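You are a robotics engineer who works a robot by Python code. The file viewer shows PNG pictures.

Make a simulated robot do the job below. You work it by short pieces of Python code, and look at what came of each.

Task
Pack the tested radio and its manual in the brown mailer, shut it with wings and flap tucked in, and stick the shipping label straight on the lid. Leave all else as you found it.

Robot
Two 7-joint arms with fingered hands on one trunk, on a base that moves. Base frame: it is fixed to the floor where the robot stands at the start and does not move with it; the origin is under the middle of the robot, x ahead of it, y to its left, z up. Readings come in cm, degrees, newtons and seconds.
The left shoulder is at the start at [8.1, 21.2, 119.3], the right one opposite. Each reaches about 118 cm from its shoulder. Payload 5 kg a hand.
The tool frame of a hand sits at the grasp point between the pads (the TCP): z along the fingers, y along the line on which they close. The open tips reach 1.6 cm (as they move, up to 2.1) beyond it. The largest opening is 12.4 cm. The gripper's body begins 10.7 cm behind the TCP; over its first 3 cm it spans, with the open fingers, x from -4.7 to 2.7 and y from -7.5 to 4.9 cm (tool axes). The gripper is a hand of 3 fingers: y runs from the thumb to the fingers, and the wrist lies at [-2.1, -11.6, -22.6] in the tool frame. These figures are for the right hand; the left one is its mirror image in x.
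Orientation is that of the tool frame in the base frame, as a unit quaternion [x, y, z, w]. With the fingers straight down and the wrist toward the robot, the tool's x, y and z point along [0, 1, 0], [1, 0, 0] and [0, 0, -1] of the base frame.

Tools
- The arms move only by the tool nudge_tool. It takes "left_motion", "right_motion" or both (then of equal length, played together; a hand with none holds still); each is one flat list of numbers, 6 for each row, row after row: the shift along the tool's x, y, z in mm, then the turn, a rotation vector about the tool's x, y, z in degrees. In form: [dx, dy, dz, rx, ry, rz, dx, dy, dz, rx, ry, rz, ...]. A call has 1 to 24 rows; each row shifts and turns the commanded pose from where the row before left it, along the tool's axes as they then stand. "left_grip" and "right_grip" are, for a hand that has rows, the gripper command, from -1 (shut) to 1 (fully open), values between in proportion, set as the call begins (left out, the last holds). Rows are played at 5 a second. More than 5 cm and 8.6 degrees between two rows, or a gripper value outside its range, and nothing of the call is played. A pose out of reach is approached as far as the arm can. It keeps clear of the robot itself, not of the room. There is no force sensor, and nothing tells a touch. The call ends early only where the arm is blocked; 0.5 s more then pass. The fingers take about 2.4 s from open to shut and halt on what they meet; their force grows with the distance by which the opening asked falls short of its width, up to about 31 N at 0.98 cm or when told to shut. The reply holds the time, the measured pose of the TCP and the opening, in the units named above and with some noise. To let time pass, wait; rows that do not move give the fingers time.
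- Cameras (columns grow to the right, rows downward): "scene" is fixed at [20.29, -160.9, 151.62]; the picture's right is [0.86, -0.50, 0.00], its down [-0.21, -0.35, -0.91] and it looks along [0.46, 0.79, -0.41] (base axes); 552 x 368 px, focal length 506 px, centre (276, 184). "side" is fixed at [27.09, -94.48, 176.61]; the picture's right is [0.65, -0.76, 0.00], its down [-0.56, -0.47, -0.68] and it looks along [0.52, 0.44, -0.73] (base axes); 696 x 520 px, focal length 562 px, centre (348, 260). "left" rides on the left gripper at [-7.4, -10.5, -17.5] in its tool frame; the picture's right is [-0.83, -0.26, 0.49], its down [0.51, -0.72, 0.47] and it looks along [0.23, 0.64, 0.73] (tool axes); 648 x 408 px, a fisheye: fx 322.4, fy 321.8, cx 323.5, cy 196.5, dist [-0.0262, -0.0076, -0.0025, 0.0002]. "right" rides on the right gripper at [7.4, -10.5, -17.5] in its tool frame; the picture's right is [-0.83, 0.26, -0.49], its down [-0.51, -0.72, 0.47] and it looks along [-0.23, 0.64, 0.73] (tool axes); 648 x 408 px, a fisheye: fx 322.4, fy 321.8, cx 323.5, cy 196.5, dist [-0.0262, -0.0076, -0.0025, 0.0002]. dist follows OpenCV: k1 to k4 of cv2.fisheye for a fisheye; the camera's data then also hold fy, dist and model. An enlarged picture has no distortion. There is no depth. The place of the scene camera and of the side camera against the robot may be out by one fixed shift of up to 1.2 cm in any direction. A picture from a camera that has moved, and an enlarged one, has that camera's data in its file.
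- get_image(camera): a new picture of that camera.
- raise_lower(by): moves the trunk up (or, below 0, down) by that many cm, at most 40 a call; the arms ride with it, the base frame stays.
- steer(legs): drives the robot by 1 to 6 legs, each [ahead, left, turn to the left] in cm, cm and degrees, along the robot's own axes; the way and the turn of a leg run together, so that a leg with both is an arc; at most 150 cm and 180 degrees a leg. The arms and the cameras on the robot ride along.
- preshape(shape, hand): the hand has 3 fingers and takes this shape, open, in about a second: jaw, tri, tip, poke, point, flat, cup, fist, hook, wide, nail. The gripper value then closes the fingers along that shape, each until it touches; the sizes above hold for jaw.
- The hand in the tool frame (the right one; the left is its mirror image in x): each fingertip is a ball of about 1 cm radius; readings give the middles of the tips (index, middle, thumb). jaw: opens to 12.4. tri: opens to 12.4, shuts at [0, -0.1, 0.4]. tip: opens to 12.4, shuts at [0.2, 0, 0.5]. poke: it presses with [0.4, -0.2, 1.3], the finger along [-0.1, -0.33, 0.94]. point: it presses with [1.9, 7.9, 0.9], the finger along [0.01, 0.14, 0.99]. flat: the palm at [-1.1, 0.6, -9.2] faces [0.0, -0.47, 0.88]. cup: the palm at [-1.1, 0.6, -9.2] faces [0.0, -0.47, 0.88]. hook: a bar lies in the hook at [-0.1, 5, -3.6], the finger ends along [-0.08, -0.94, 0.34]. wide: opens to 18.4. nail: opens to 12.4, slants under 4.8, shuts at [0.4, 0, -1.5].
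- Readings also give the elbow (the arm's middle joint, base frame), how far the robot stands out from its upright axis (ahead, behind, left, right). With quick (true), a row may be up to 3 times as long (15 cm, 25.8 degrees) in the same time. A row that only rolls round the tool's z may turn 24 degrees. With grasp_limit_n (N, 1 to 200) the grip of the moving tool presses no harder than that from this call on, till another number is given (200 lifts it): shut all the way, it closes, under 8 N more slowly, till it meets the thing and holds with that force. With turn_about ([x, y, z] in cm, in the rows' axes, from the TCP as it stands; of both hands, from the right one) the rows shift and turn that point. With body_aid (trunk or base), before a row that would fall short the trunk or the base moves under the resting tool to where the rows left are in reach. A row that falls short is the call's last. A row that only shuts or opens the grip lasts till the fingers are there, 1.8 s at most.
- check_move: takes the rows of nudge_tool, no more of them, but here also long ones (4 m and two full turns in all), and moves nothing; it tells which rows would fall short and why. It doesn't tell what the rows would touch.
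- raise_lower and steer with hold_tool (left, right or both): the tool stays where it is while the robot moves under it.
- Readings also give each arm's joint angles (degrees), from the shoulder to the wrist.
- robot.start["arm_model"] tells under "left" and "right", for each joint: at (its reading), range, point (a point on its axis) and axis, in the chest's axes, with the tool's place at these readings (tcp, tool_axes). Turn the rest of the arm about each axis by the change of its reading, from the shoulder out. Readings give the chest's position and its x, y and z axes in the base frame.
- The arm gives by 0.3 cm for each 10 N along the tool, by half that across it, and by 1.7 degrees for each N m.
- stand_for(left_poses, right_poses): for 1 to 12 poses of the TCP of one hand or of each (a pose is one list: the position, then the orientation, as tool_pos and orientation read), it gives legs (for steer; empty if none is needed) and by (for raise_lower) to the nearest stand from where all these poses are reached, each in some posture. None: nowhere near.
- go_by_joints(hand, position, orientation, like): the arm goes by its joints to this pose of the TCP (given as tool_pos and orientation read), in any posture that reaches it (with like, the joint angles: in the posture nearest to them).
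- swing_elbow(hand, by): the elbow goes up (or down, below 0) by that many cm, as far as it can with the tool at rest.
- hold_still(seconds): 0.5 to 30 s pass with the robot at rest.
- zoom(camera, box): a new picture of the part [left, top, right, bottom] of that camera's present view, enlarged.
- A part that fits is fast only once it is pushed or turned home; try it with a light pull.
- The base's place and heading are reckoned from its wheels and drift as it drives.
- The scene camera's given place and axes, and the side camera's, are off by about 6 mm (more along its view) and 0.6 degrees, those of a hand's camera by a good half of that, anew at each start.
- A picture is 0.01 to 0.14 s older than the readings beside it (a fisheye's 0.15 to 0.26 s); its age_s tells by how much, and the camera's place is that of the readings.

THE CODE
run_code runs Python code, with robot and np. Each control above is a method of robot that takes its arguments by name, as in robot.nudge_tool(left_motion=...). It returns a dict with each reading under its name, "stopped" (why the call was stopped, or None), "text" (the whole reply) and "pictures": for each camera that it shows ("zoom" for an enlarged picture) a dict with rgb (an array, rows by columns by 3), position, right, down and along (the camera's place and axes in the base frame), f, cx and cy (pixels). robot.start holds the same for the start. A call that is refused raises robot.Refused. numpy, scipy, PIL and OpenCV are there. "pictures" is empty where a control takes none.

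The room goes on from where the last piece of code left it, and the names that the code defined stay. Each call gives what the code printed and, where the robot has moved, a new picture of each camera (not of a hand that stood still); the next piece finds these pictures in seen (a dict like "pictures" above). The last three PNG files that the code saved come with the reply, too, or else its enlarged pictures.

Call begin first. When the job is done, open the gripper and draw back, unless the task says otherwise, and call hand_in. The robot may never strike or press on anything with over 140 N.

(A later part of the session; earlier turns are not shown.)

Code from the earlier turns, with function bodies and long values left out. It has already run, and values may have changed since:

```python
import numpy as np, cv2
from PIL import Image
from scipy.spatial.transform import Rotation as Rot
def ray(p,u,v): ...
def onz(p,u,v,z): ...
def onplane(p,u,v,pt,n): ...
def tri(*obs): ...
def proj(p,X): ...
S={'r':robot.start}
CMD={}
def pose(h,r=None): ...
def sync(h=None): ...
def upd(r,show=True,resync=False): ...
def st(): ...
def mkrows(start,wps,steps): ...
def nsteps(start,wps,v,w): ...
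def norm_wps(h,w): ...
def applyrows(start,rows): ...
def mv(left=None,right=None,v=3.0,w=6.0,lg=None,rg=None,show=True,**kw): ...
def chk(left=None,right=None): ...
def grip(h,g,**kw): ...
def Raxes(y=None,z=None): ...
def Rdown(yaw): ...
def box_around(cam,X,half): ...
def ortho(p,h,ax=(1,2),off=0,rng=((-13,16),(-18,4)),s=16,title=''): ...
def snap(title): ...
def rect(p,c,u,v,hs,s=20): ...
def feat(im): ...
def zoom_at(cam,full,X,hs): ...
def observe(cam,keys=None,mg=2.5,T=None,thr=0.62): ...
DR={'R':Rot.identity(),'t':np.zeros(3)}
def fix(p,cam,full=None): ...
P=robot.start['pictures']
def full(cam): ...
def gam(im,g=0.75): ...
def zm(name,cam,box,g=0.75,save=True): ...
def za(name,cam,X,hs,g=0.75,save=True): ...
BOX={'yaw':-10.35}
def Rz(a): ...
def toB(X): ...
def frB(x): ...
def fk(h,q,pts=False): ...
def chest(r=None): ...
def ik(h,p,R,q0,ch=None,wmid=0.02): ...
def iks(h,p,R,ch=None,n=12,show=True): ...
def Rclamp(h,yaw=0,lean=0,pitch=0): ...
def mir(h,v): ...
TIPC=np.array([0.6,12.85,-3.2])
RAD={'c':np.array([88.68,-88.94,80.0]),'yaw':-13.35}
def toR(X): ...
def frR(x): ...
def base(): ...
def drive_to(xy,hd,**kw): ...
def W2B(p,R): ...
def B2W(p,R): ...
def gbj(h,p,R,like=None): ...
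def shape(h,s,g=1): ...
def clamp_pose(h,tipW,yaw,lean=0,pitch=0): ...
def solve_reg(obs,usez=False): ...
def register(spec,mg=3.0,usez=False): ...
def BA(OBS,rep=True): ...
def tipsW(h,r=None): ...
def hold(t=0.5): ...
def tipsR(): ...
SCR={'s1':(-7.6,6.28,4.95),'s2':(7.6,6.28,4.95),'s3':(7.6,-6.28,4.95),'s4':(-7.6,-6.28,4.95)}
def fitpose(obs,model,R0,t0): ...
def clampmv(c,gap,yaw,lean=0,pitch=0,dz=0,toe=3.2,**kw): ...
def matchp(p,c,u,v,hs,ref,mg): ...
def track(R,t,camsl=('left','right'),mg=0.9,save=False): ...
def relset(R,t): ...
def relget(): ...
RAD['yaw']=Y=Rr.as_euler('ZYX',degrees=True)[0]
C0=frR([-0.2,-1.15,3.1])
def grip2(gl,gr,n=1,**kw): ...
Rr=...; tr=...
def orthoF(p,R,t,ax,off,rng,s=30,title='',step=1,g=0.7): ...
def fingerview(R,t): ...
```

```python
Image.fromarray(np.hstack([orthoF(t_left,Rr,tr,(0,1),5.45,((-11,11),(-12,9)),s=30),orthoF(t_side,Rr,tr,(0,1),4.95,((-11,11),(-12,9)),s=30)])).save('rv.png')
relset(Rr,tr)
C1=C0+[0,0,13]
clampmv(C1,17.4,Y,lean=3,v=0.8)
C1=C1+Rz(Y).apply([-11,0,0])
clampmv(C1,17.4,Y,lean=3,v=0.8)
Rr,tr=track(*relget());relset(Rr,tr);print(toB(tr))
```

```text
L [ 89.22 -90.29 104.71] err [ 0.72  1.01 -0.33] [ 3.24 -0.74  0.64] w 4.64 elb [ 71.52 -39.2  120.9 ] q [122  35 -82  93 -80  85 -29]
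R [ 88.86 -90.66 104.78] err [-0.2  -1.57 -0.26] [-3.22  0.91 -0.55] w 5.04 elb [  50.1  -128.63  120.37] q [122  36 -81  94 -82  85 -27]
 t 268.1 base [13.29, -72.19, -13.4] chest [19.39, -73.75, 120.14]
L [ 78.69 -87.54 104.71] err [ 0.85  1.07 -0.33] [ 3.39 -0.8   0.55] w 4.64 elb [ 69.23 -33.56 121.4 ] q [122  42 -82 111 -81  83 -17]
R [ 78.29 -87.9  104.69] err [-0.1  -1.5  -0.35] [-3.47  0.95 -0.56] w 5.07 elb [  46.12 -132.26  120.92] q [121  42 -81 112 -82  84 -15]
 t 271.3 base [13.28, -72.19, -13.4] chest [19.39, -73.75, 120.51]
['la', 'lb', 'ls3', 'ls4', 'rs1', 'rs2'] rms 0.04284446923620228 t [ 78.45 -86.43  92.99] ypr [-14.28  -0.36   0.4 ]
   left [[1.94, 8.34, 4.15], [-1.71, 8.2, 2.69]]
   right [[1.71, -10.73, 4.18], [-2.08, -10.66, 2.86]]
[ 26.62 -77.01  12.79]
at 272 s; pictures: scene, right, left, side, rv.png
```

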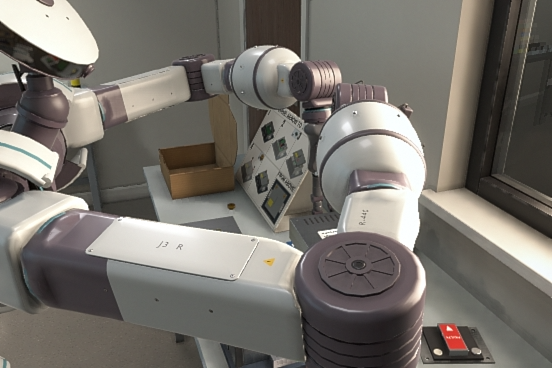

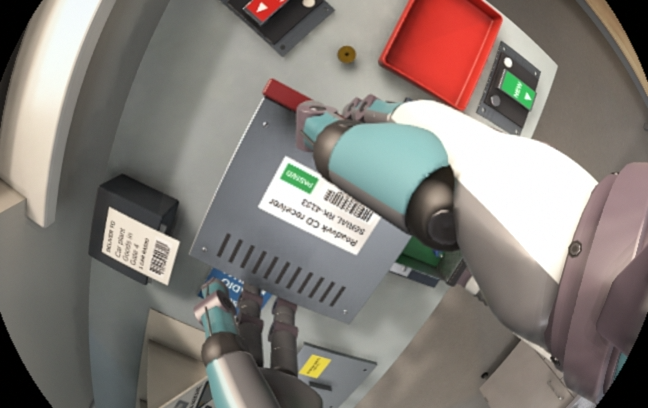

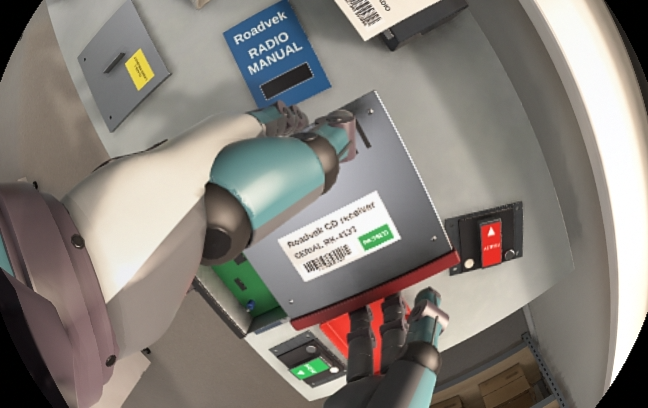

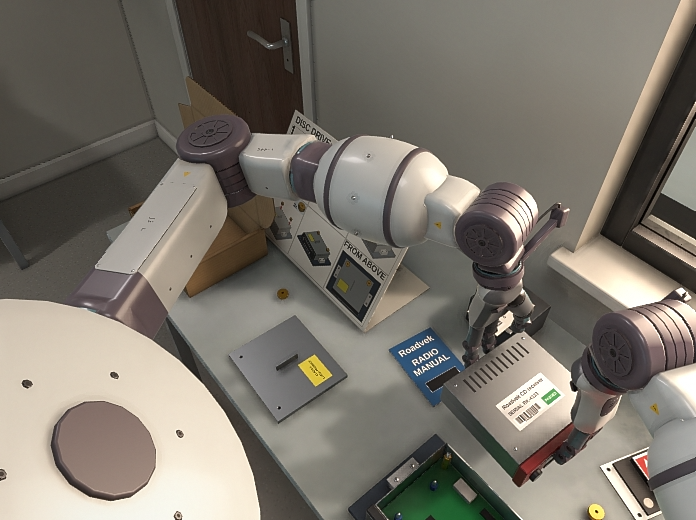

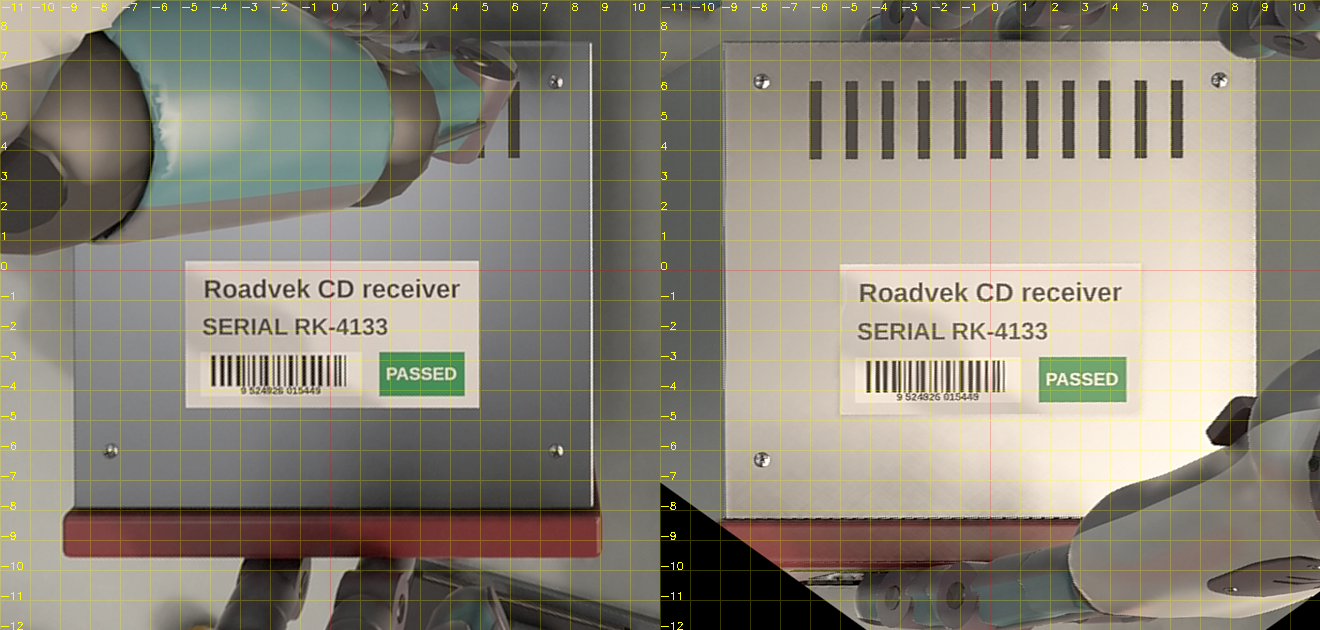

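```python
def steer_keep(legs):
    b0=base();r=robot.steer(legs=[[float(x) for x in l] for l in legs]);S['r']=r;b1=base()
    dR=Rz(b1[2]-b0[2])
    for h in CMD:
        p,R=CMD[h];CMD[h]=(dR.apply(p-np.r_[b0[:2],0])+np.r_[b1[:2],0],dR*R)
    upd(r);return r
steer_keep([[-21.5,0,0],[0,0,3.9]])
Rr,tr=track(*relget());relset(Rr,tr);print(toB(tr))
```

```text
L [ 58.29 -78.03 104.94] err [ 0.32  1.27 -0.1 ] [ 3.43 -0.59  0.7 ] w 4.64 elb [ 45.48 -25.   121.21] q [122  42 -82 111 -81  83 -17]
R [ 57.87 -78.39 104.91] err [-0.51 -1.33 -0.13] [-3.43  0.67 -0.27] w 5.07 elb [  28.48 -124.53  120.81] q [121  42 -81 112 -82  84 -15]
 t 276.5 base [-7.51, -67.08, -9.7] chest [-1.85, -68.18, 120.55]
['la', 'lb', 'ls3', 'ls4', 'rs1', 'rs2'] rms 0.18389282615908362 t [ 57.85 -77.18  92.39] ypr [-10.26   0.93  -2.52]
   left [[1.95, 8.42, 5.45], [-1.66, 8.38, 3.9]]
   right [[1.65, -10.59, 4.48], [-2.05, -10.57, 3.1]]
[  4.7  -71.61  12.19]
at 277 s; pictures: scene, right, left, side, 411_zoom.png, 413_zoom.png
```

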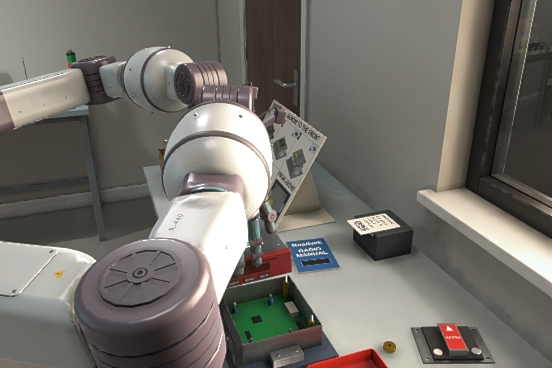

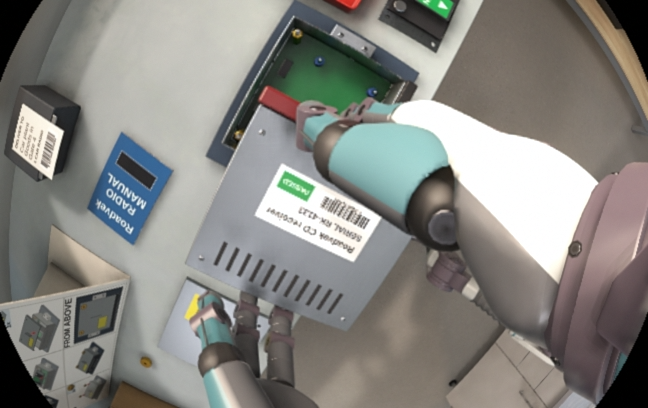

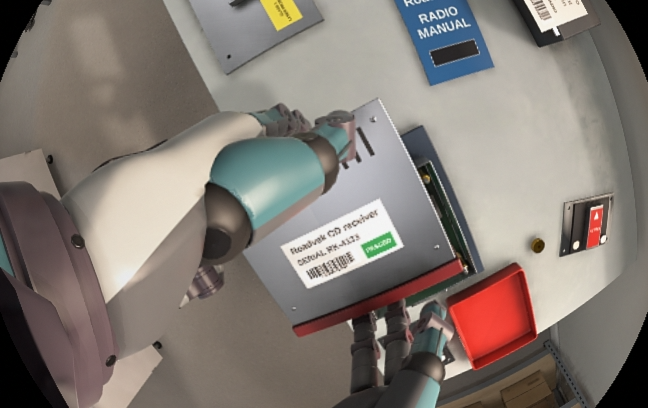

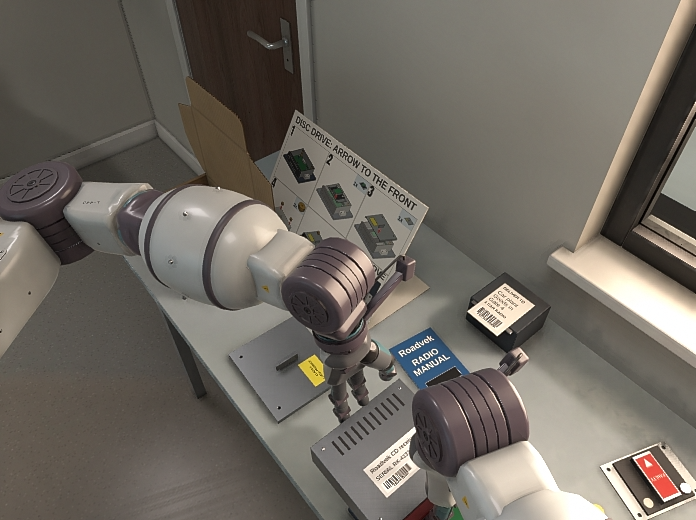

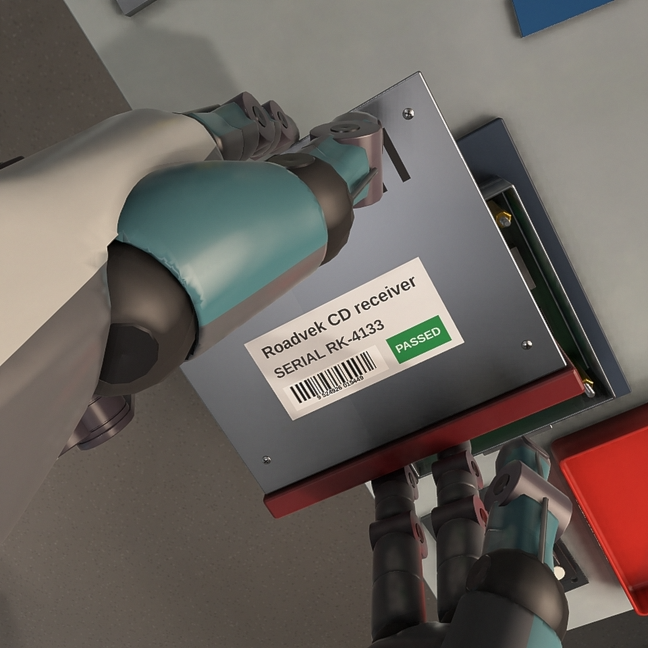

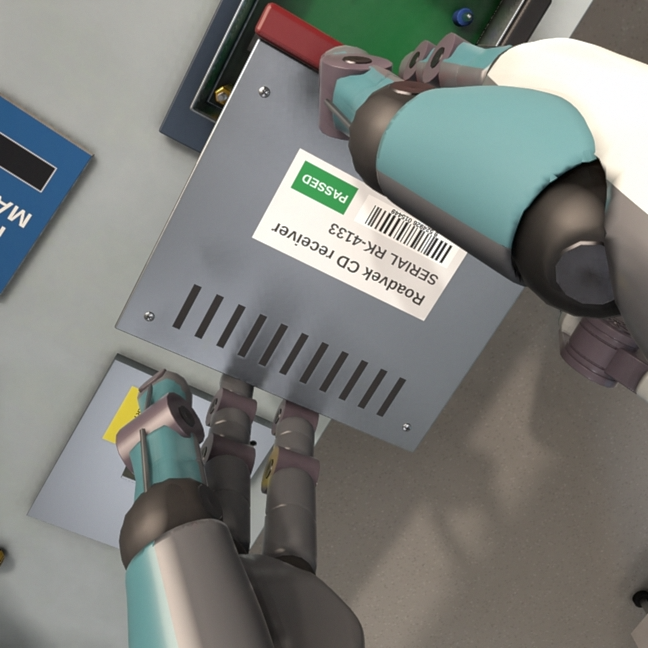

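```python
obs=[('s2',t_left,408,114),('s3',t_left,527,345),('s4',t_left,267,460),('s3',t_right,265,92),('s2',t_right,149,316),('s1',t_right,406,427)]
Rr,tr=fitpose(obs,SCR,Rr,tr)
for h in('left','right'): print('  ',h,Rr.inv().apply(tipsW(h)-tr)[:2].round(2).tolist(),S['r'][h+'_fingertips'])
relset(Rr,tr)
print(S['r']['text'])
za('g3','side',Rr.apply([0,6,4])+tr,9);za('g1','scene',Rr.apply([0,-8,2])+tr,14)
```

```text
rms 0.24403070651020087 t [ 57.89 -77.17  92.47] ypr [-10.41   1.1   -0.79]
   left [[1.88, 8.58, 5.12], [-1.73, 8.47, 3.56]] [[-2.37, 11.53, -2.73], [1.27, 12.77, -1.92], [-5.7, 5.76, -4.69]]
   right [[1.63, -10.46, 4.73], [-2.06, -10.49, 3.33]] [[2.47, 11.61, -2.67], [-1.24, 12.83, -2.1], [5.52, 5.81, -4.71]]
time: 276.5
left_tool_pos: [58.29, -78.03, 104.94]
left_orientation: [0.052, 0.895, -0.443, -0.024]
left_gripper_width: 4.64
left_shape: cup
left_fingertips: [[-2.37, 11.53, -2.73], [1.27, 12.77, -1.92], [-5.7, 5.76, -4.69]]
left_joint angles: [122.3, 42.2, -82.2, 111.4, -80.8, 83.0, -17.4]
left_elbow: [45.48, -25.0, 121.21]
right_tool_pos: [57.87, -78.39, 104.91]
right_orientation: [0.89, -0.108, 0.055, -0.44]
right_gripper_width: 5.07
right_shape: cup
right_fingertips: [[2.47, 11.61, -2.67], [-1.24, 12.83, -2.1], [5.52, 5.81, -4.71]]
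right_joint angles: [121.3, 42.2, -80.9, 112.0, -81.6, 83.6, -15.3]
right_elbow: [28.48, -124.53, 120.81]
trunk travel left (down, up): [-39.0, 17.3]
robot x, y, heading: [-7.51, -67.08, -9.7]
stands out: [75.8, 27.4, 58.7, 58.8]
chest position: [-1.85, -68.18, 120.55]
chest axes: [[0.8512, -0.1429, -0.505], [0.1658, 0.9862, 0.0003], [0.4979, -0.084, 0.8631]]
at 277 s; pictures: g3.png, g1.png
```

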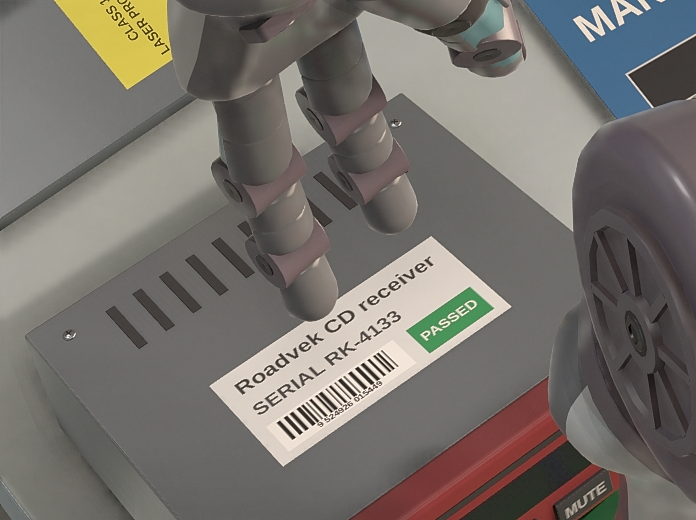

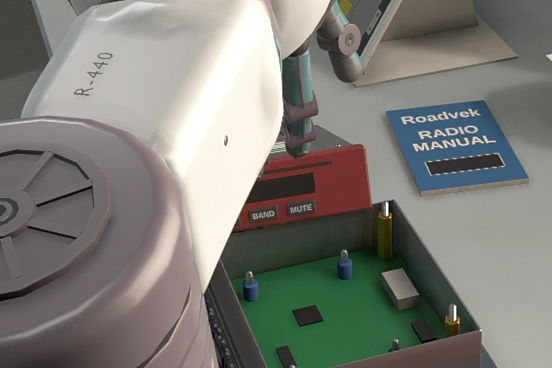

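```python
hold(1);st();tipsR()
for c in ('left','right','side'):
    Image.fromarray(gam(full(c)['rgb'])).save('now_'+c+'.png')
```

```text
L [ 58.28 -77.98 104.94] err [ 0.31  1.32 -0.1 ] [ 3.43 -0.59  0.7 ] w 2.43 elb [ 45.37 -24.87 121.44] q [122  42 -82 111 -81  83 -17]
R [ 57.98 -78.31 104.88] err [-0.4  -1.25 -0.16] [-3.42  0.77 -0.22] w 2.38 elb [  28.82 -124.6   120.92] q [121  42 -81 112 -82  84 -15]
 t 278.4 base [-7.5, -67.08, -9.7] chest [-1.87, -68.13, 120.55]
left [[-31.57, 10.67, 17.8], [-35.16, 10.24, 16.37], [-27.05, 10.49, 23.59]] [[-2.19, 10.01, -1.42], [1.43, 11.17, -0.6], [-6.67, 4.95, -4.31]]
right [[-30.74, -4.34, 17.75], [-34.41, -4.34, 16.32], [-26.28, -3.48, 23.59]] [[2.24, 10.0, -1.42], [-1.43, 11.12, -0.54], [6.71, 4.85, -4.29]]
at 278 s; pictures: scene, right, side, now_left.png, now_right.png, now_side.png
```

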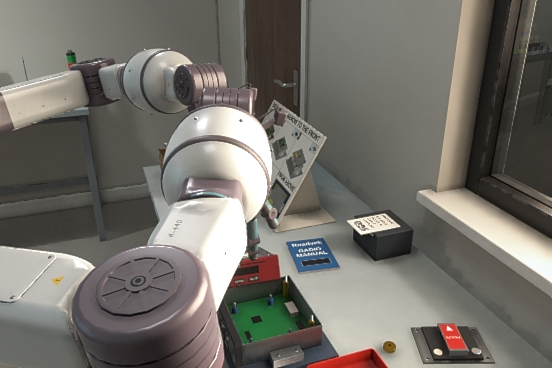

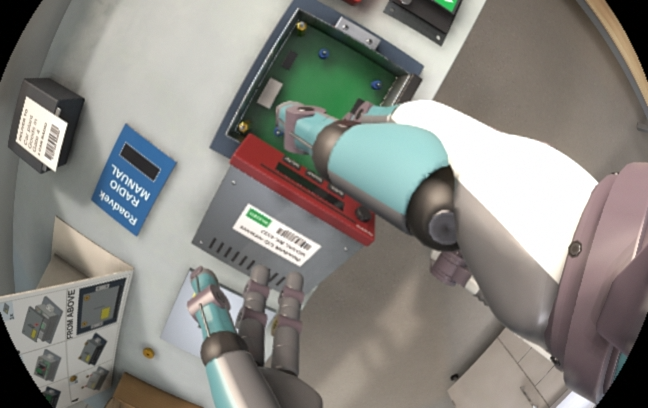

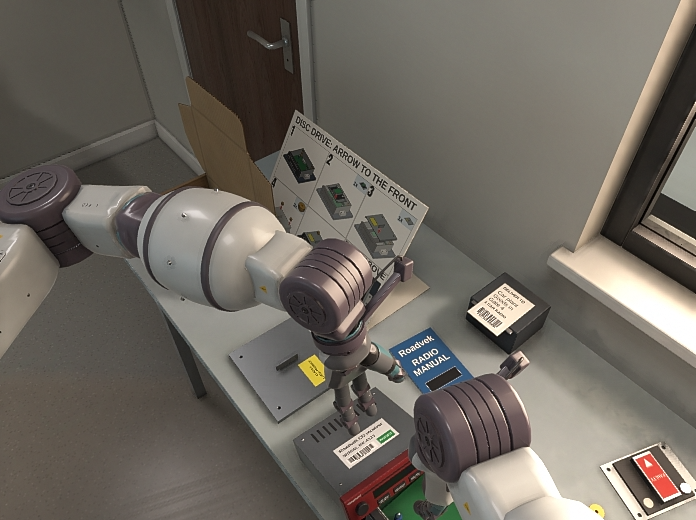

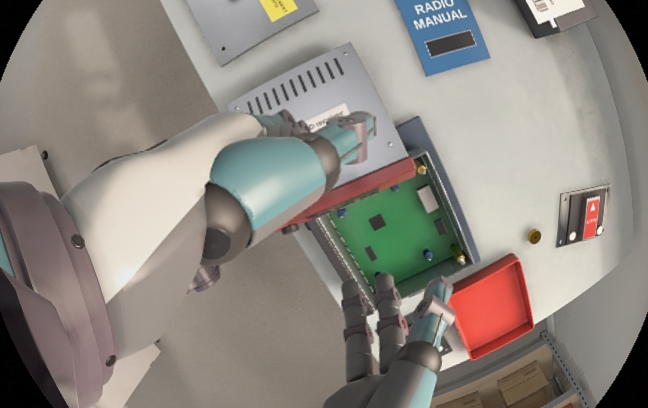

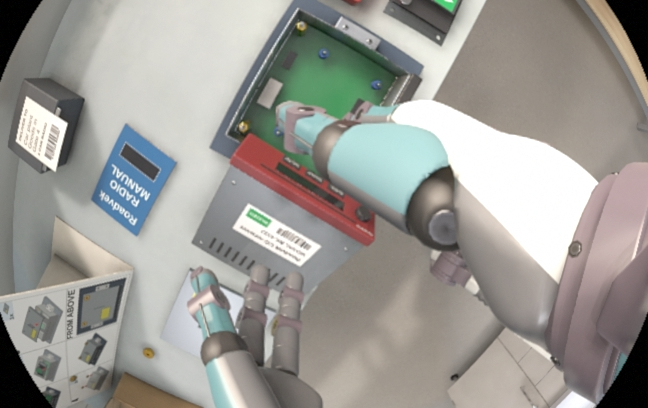

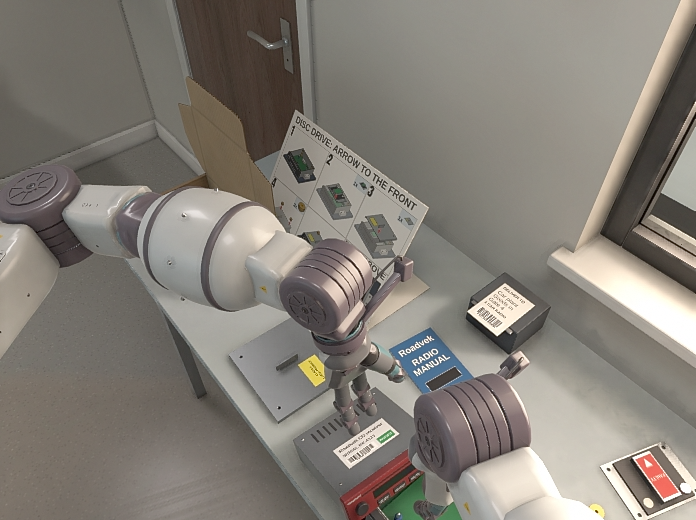

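```python
sync()
register({'left':['label','man','man2','yel','hole2'],'right':['label','man','man2','s6']})
X=frB([5,-66,6])
za('g1','left',X,17);za('g2','right',X,17);za('g3','side',X,14)
```

```text
left man2:0.93(-0.3,-1.1) hole2:0.99(0.5,-1.5)
right label:0.87(-1.0,-1.2) man:0.92(-0.4,-1.3) man2:0.93(-0.3,-1.2) s6:0.95(1.2,-0.3)
change [-0.02 -0.31  0.27  0.  ] rms 0.09751821652093993
   left man2 [-0.1  -0.15 -0.03]
   left hole2 [-0.05  0.02  0.02]
   right label [0.05 0.01 0.06]
   right man [0.03 0.03 0.03]
   right man2 [0.03 0.02 0.02]
   right s6 [0.03 0.06 0.08]
at 278 s; pictures: g1.png, g2.png, g3.png
```

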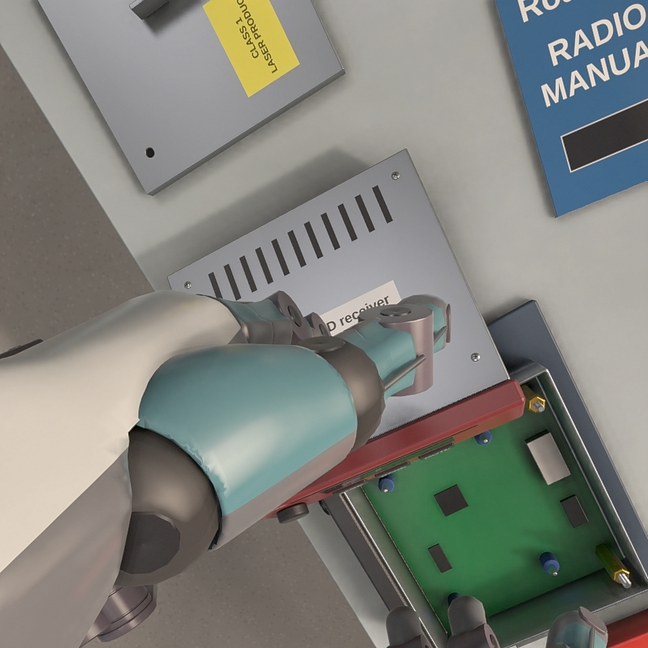

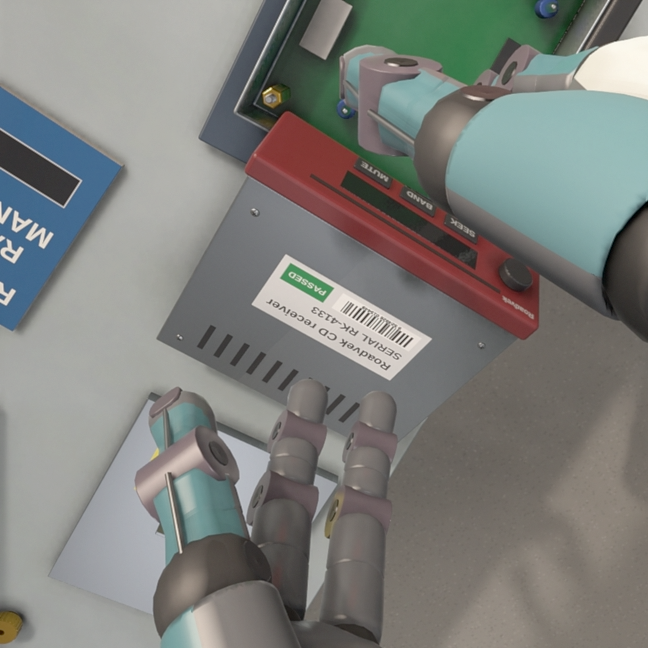

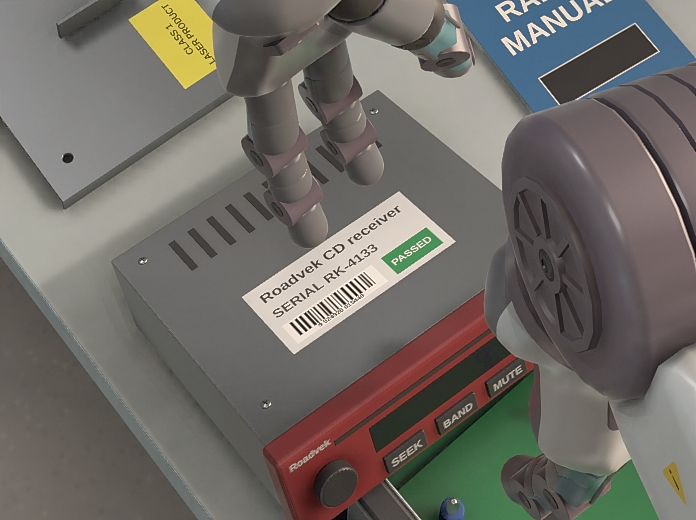

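```python
obs=[('s1',g1,188,286),('s2',g1,395,176),('s3',g1,475,357),('s3',g2,254,212),('s2',g2,179,337),('s4',g2,481,344),('s1',g3,142,260),('s2',g3,374,111),('s4',g3,266,404)]
Rr,tr=fitpose(obs,SCR,Rz(-10)*Rot.from_euler('x',-25,degrees=True),frB([5,-65,4]))
for n,c in dict(BLb=(-8.9,7.55,0),BRb=(8.9,7.55,0),BLt=(-8.9,7.55,5),FLb=(-9.1,-9.8,0),FRb=(9.1,-9.8,0),FLt=(-9.1,-9.8,5.2),com=(0,-1,2.5)).items(): print(n,toB(Rr.apply(c)+tr))
Yb=-10.35
grip2(1,1,2)
clampmv(frB([0,-66,27]),42,Yb,lean=0,v=1.5)
za('g1','left',X,19);za('g2','right',X,19);za('g3','scene',frB([8,-70,4]),20)
```

```text
rms 0.05664822236143011 t [ 59.98 -70.91  83.01] ypr [-14.46  -0.03 -23.23]
BLb [ -2.71 -57.51  -0.18]
BRb [ 15.04 -58.79  -0.17]
BLt [ -2.57 -55.54   4.42]
FLb [ -4.06 -73.4    6.67]
FRb [ 14.1  -74.7    6.68]
FLt [ -3.91 -71.35  11.45]
com [  5.67 -65.     5.5 ]
L [ 58.27 -77.99 104.95] err [-0.01 -0.01  0.01] [0. 0. 0.] w 5.85 elb [ 45.37 -24.87 121.44] q [122  42 -82 111 -81  83 -17]
R [ 57.98 -78.31 104.9 ] err [0.   0.   0.02] [0. 0. 0.] w 6.02 elb [  28.82 -124.6   120.92] q [121  42 -81 112 -82  84 -15]
 t 279.6 base [-7.5, -67.08, -9.7] chest [-1.87, -68.13, 120.55]
L [ 56.42 -60.4  115.46] err [-0.06  0.04 -0.1 ] [ 0.05 -0.   -0.19] w 5.85 elb [ 35.54 -12.2  124.34] q [127  61 -75 115 -69  94 -30]
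R [ 52.55 -81.5  115.47] err [-0.05  0.01 -0.09] [-0.04 -0.36 -0.02] w 6.02 elb [  25.   -127.31  125.63] q [127  47 -75 116 -72  90 -14]
 t 283.0 base [-7.5, -67.08, -9.7] chest [-1.89, -68.11, 120.94]
at 283 s; pictures: scene, right, left, side, g1.png, g2.png, g3.png
```

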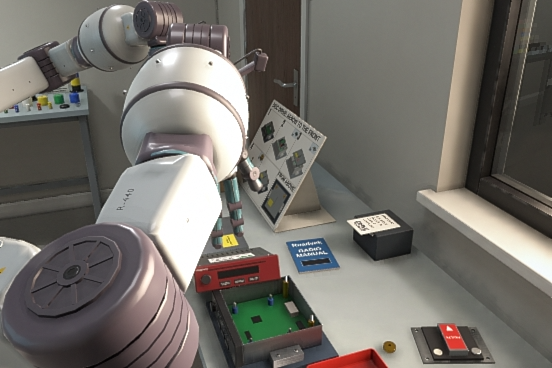

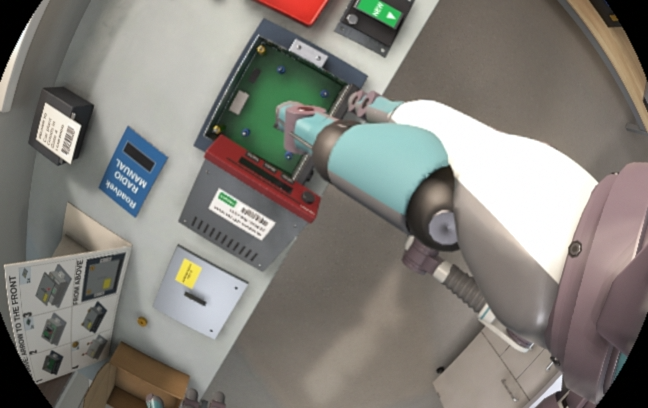

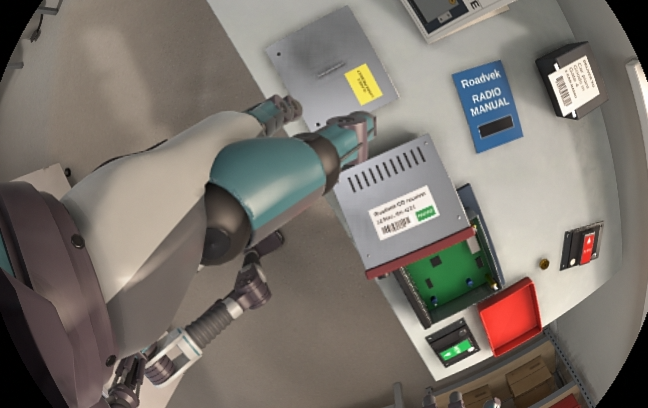

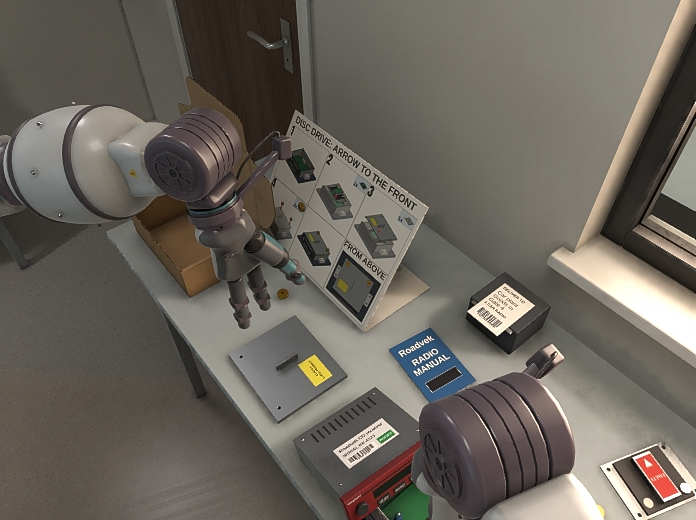

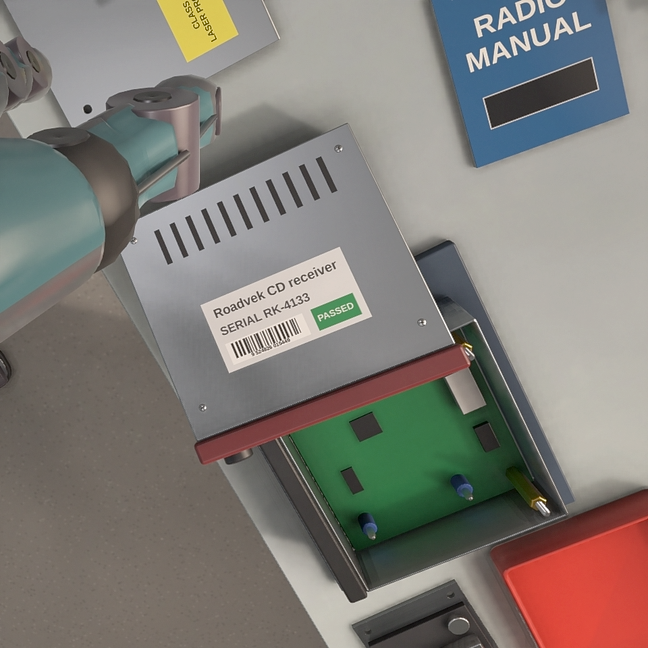

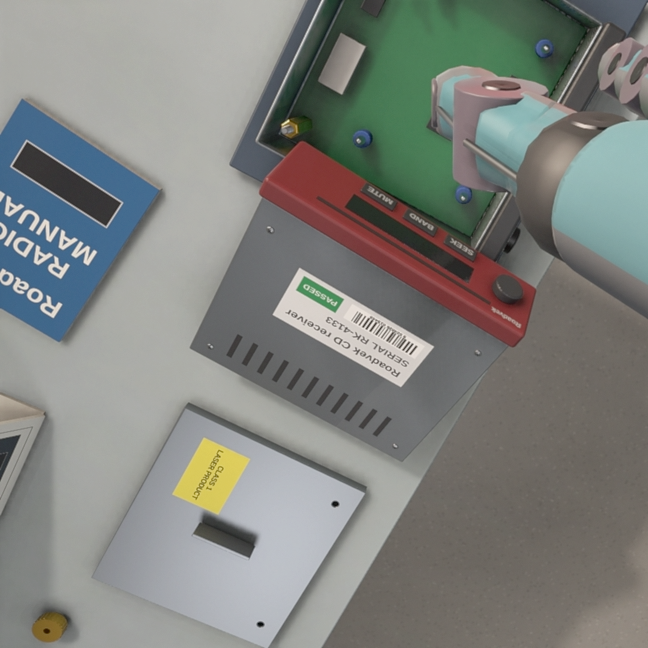

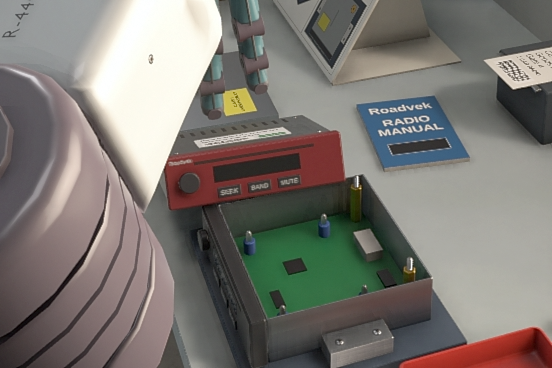

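```python
RADP=(Rr,tr)
def hands_for(R,t,gap,lean=3,toe=3.2,gx=-0.2,gz=3.1,world=False):
    out={}
    for h,s in(('left',1),('right',-1)):
        Rh=R*Rclamp(h,s*toe,lean);tip=R.apply([gx,-1.15+s*gap/2,gz])+t
        out[h]=(tip-Rh.apply(mir(h,TIPC)),Rh)
        if not world: out[h]=W2B(*out[h])
    return out
RB=Rz(BOX['yaw'])
path=[(Rr,tr+[0,0,12]),(Rr,tr),(RB,frB([5.5,-62,10])),(RB,frB([5.5,-30,10])),(RB,frB([5.5,1.15,10])),(RB,frB([10.6,1.15,10])),(RB,frB([10.6,1.15,0.3]))]
A0=np.array(robot.start['chest axes']).T
for bx in(-66,-60,-54):
  for by in (-38,-33,-28):
    for hd in (0,):
        Rb=Rz(BOX['yaw']+hd);bp=frB([bx,by,0]);bp[2]=0;ch=(Rb.apply([6.0,0,120.5])+bp,Rb.as_matrix()@A0)
        line=''
        for h in('left','right'):
            q=np.array([120,42,-82,105,-82,83,-25.]);ms=[]
            for R,t in path:
                p,Rh=hands_for(R,t,17.4,world=True)[h];q,e,m,el=ik(h,p,Rh,q,ch);ms.append(int(m) if e<0.3 else -1)
                if (bx,by)==(-60,-33): print('    ',h,np.round(q).astype(int),toB(el))
            line+=' %s %s'%(h,ms)
        print(bx,by,hd,line)
a=P['scene']['rgb'][250:368,190:400];b=full('scene')['rgb'][250:368,190:400]
Image.fromarray(cv2.resize(np.hstack([a,b]),None,fx=3,fy=3,interpolation=cv2.INTER_CUBIC)).save('cmp.png')
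```

```text
-66 -38 0  left [44, 44, 35, 35, 27, 27, 34] right [18, 25, 31, 38, 20, 17, 17]
-66 -33 0  left [39, 39, 29, 36, 28, 28, 35] right [16, 24, 29, 37, 26, 24, 24]
-66 -28 0  left [33, 33, 23, 37, 30, 30, 36] right [15, 24, 28, 36, 32, 29, 30]
-60 -38 0  left [39, 40, 37, 28, 27, 27, 34] right [16, 24, 31, 32, 21, 20, 20]
     left [113  18 -77 101 -86  60 -11] [-6.07 -0.1  33.97]
     left [104  19 -81 100 -94  55 -15] [-7.58  0.18 26.67]
     left [123   8 -88  94 -86  74  -1] [-4.5  -8.45 41.91]
     left [120  45 -83 115 -82  78 -17] [-16.18  19.76  39.34]
     left [114  74 -76 109 -74  86 -51] [-35.49  33.09  38.16]
     left [117  68 -79 101 -74  86 -54] [-31.42  31.36  38.61]
     left [107  68 -79 101 -79  79 -56] [-31.81  31.35  35.1 ]
     right [134  62 -92 113 -83  99 -32] [-27.21 -94.65  45.23]
     right [122  63 -93 115 -93  92 -31] [-27.26 -95.11  39.93]
     right [114  72 -77 110 -75  85 -48] [-34.05 -98.54  38.16]
     right [120  41 -84 114 -83  77 -14] [-13.97 -83.05  39.63]
     right [124   5 -88  91 -86  73  -1] [ -4.38 -54.72  42.08]
     right [123   4 -88  83 -85  74  -8] [ -4.37 -53.61  41.88]
     right [116   4 -90  83 -92  70  -8] [ -4.45 -53.64  35.54]
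-60 -33 0  left [41, 41, 31, 28, 29, 28, 36] right [15, 23, 30, 30, 27, 26, 26]
-60 -28 0  left [35, 36, 25, 30, 30, 30, 37] right [14, 22, 28, 28, 33, 32, 32]
-54 -38 0  left [30, 31, 36, 19, 28, 27, 36] right [15, 19, 22, 23, 22, 22, 22]
-54 -33 0  left [34, 35, 31, 20, 26, 29, 33] right [13, 20, 24, 21, 28, 28, 28]
-54 -28 0  left [36, 37, 26, 21, 23, 30, 31] right [12, 21, 28, 19, 34, 34, 34]
at 283 s; pictures: cmp.png
```

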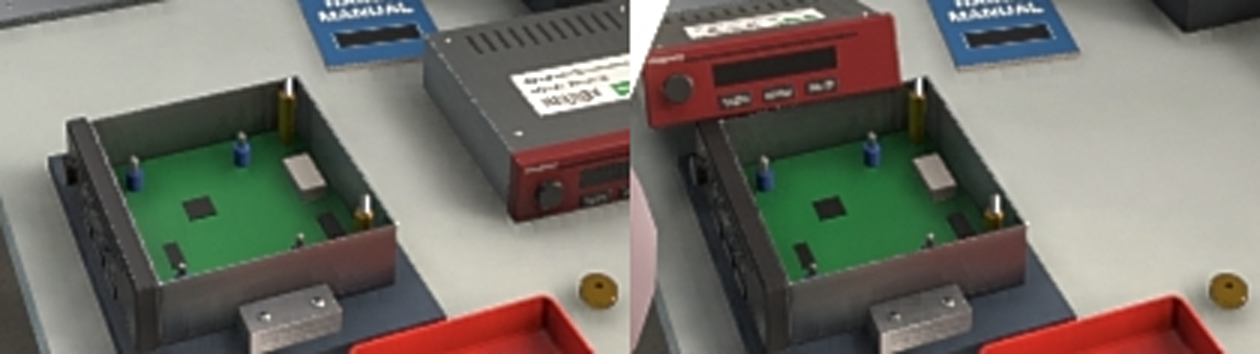

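```python
def toBaseXY(Xw): return DR['R'].inv().apply(np.array(Xw)-DR['t'])[:2]
def dyaw(): return DR['R'].as_euler('zyx',degrees=True)[0]
def stand(bx,by,hd=0): return drive_to(toBaseXY(frB([bx,by,0])),BOX['yaw']+hd-dyaw())
clampmv(frB([0,-71,27]),26,Yb,lean=0,v=1.5,show=False)
stand(-62,-30)
register({'left':['label','man','man2','yel','hole2','s6'],'right':['man','man2','s6','s5','yel','hole2']})
def carry(R,t,gap=17.4,lean=3,v=0.8,w=1.5,**kw):
    H=hands_for(R,t,gap,lean);return mv(left=H['left'],right=H['right'],v=v,w=w,**kw)
Image.fromarray(np.zeros((4,4,3),'u1')).save('x.png')
```

```text
L [ 61.98 -31.64 115.62] err [0. 0. 0.] [0. 0. 0.] w 5.85 elb [ 51.73  20.67 125.57] q [128  47 -75 115 -71  91 -16]
R [ 60.82 -36.78 115.43] err [0. 0. 0.] [0. 0. 0.] w 6.02 elb [ 33.8  -83.49 125.4 ] q [128  44 -75 116 -73  90 -11]
 t 289.9 base [0.02, -24.09, -10.8] chest [6.18, -25.34, 120.7]
left label:0.91(-0.6,-0.1) man:0.95(-0.2,-0.5) man2:0.94(-0.2,-0.4) yel:0.93(0.1,-0.7) hole2:0.98(0.3,-0.6) s6:0.96(1.8,-0.4)
right s6:0.96(1.1,-0.2) s5:0.98(1.2,-0.3) yel:0.91(0.2,-0.6) hole2:0.99(0.4,-0.6)
change [-0.06  0.23 -0.19  0.  ] rms 0.0665782045149677
   left label [ 0.02  0.03 -0.02]
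   left man [-0.01  0.05 -0.04]
   left man2 [ 0.    0.04 -0.03]
   left yel [-0.04  0.07 -0.03]
   left hole2 [-0.03  0.04 -0.02]
   left s6 [ 0.01  0.05 -0.02]
   right s6 [ 0.02 -0.08  0.01]
   right s5 [ 0.01 -0.09 -0.02]
   right yel [-0.01 -0.07  0.01]
   right hole2 [ 0.02 -0.05  0.  ]
at 290 s; pictures: scene, right, left, side
```

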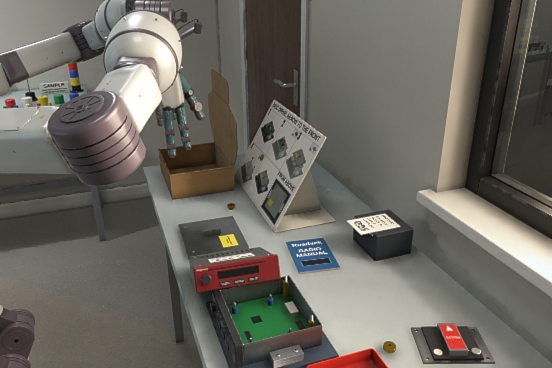

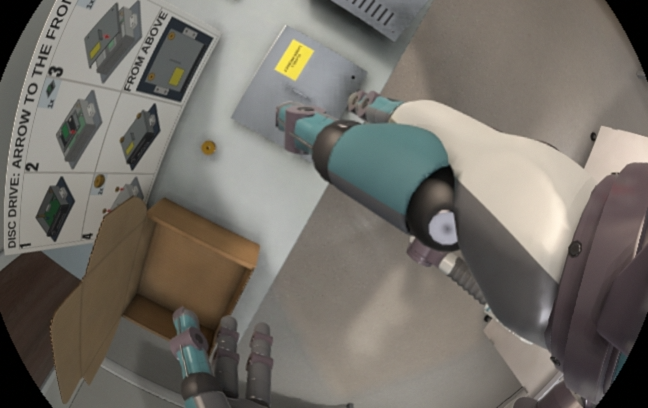

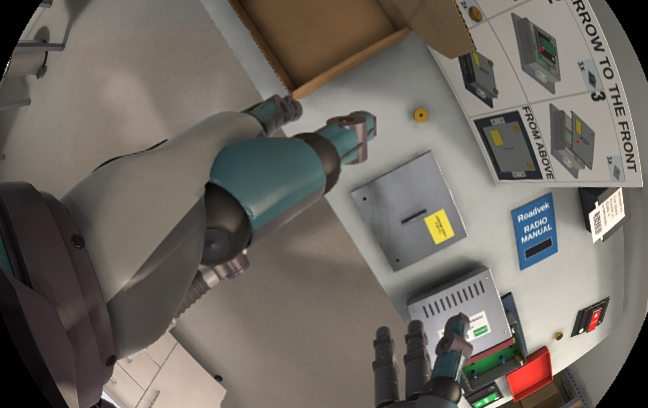

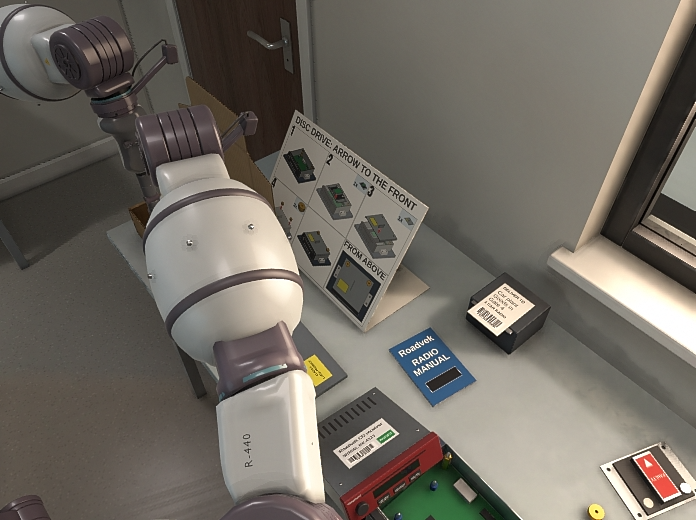

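```python
Rr,tr=RADP
carry(RB,frB([5.5,-30,14]),gap=21,v=1.5)
carry(RB,frB([5.5,-15,10]),gap=21,v=1.0)
carry(RB,frB([5.5,1.15,10]),gap=21,v=1.0)
carry(RB,frB([10.6,1.15,10]),gap=21,v=1.0)
za('g1','left',frB([10,0,4]),17);za('g2','right',frB([10,0,4]),17)
```

```text
L [ 66.44 -37.26 106.32] err [ 0.17 -0.24  0.13] [ 0.07 -0.08  0.08] w 5.85 elb [ 54.19  17.43 120.35] q [120  43 -79 111 -81  82 -17]
R [ 66.05 -38.55 106.1 ] err [ 0.01 -0.23 -0.09] [-0.    0.05 -0.06] w 6.02 elb [ 33.87 -83.86 119.44] q [118  45 -77 111 -80  83 -20]
 t 291.9 base [0.02, -24.11, -10.8] chest [6.07, -25.48, 120.99]
L [ 69.   -22.48 102.3 ] err [ 0.06 -0.22  0.11] [ 0.07 -0.08  0.08] w 5.85 elb [ 46.58  27.89 117.94] q [115  58 -78 113 -79  82 -32]
R [ 68.71 -23.8  102.26] err [ 0.   -0.24  0.07] [-0.    0.05 -0.06] w 6.02 elb [ 43.17 -74.09 117.71] q [117  28 -80 106 -87  80 -10]
 t 295.7 base [0.01, -24.12, -10.8] chest [6.01, -25.43, 120.48]
L [ 71.94  -6.43 102.48] err [ 0.12 -0.06  0.29] [ 0.07 -0.04 -0.08] w 5.85 elb [ 38.23  34.95 118.35] q [115  71 -77 107 -74  86 -50]
R [ 71.64  -7.71 102.26] err [ 0.06 -0.04  0.07] [-0.05  0.05 -0.05] w 6.02 elb [ 50.18 -59.92 118.75] q [120  10 -82  93 -89  78  -4]
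 t 299.6 base [0.01, -24.11, -10.8] chest [6.22, -25.38, 120.15]
L [ 76.77  -7.34 102.3 ] err [-0.07 -0.07  0.11] [ 0.07 -0.08  0.08] w 5.85 elb [ 41.87  32.76 117.95] q [117  66 -78  99 -75  87 -53]
R [ 76.57  -8.64 102.3 ] err [-0.03 -0.06  0.11] [ 0.1   0.03 -0.06] w 6.02 elb [ 50.07 -58.62 118.4 ] q [120   8 -82  85 -88  79 -11]
 t 301.5 base [0.01, -24.11, -10.8] chest [6.14, -25.37, 119.87]
at 301 s; pictures: scene, right, left, side, g1.png, g2.png
```

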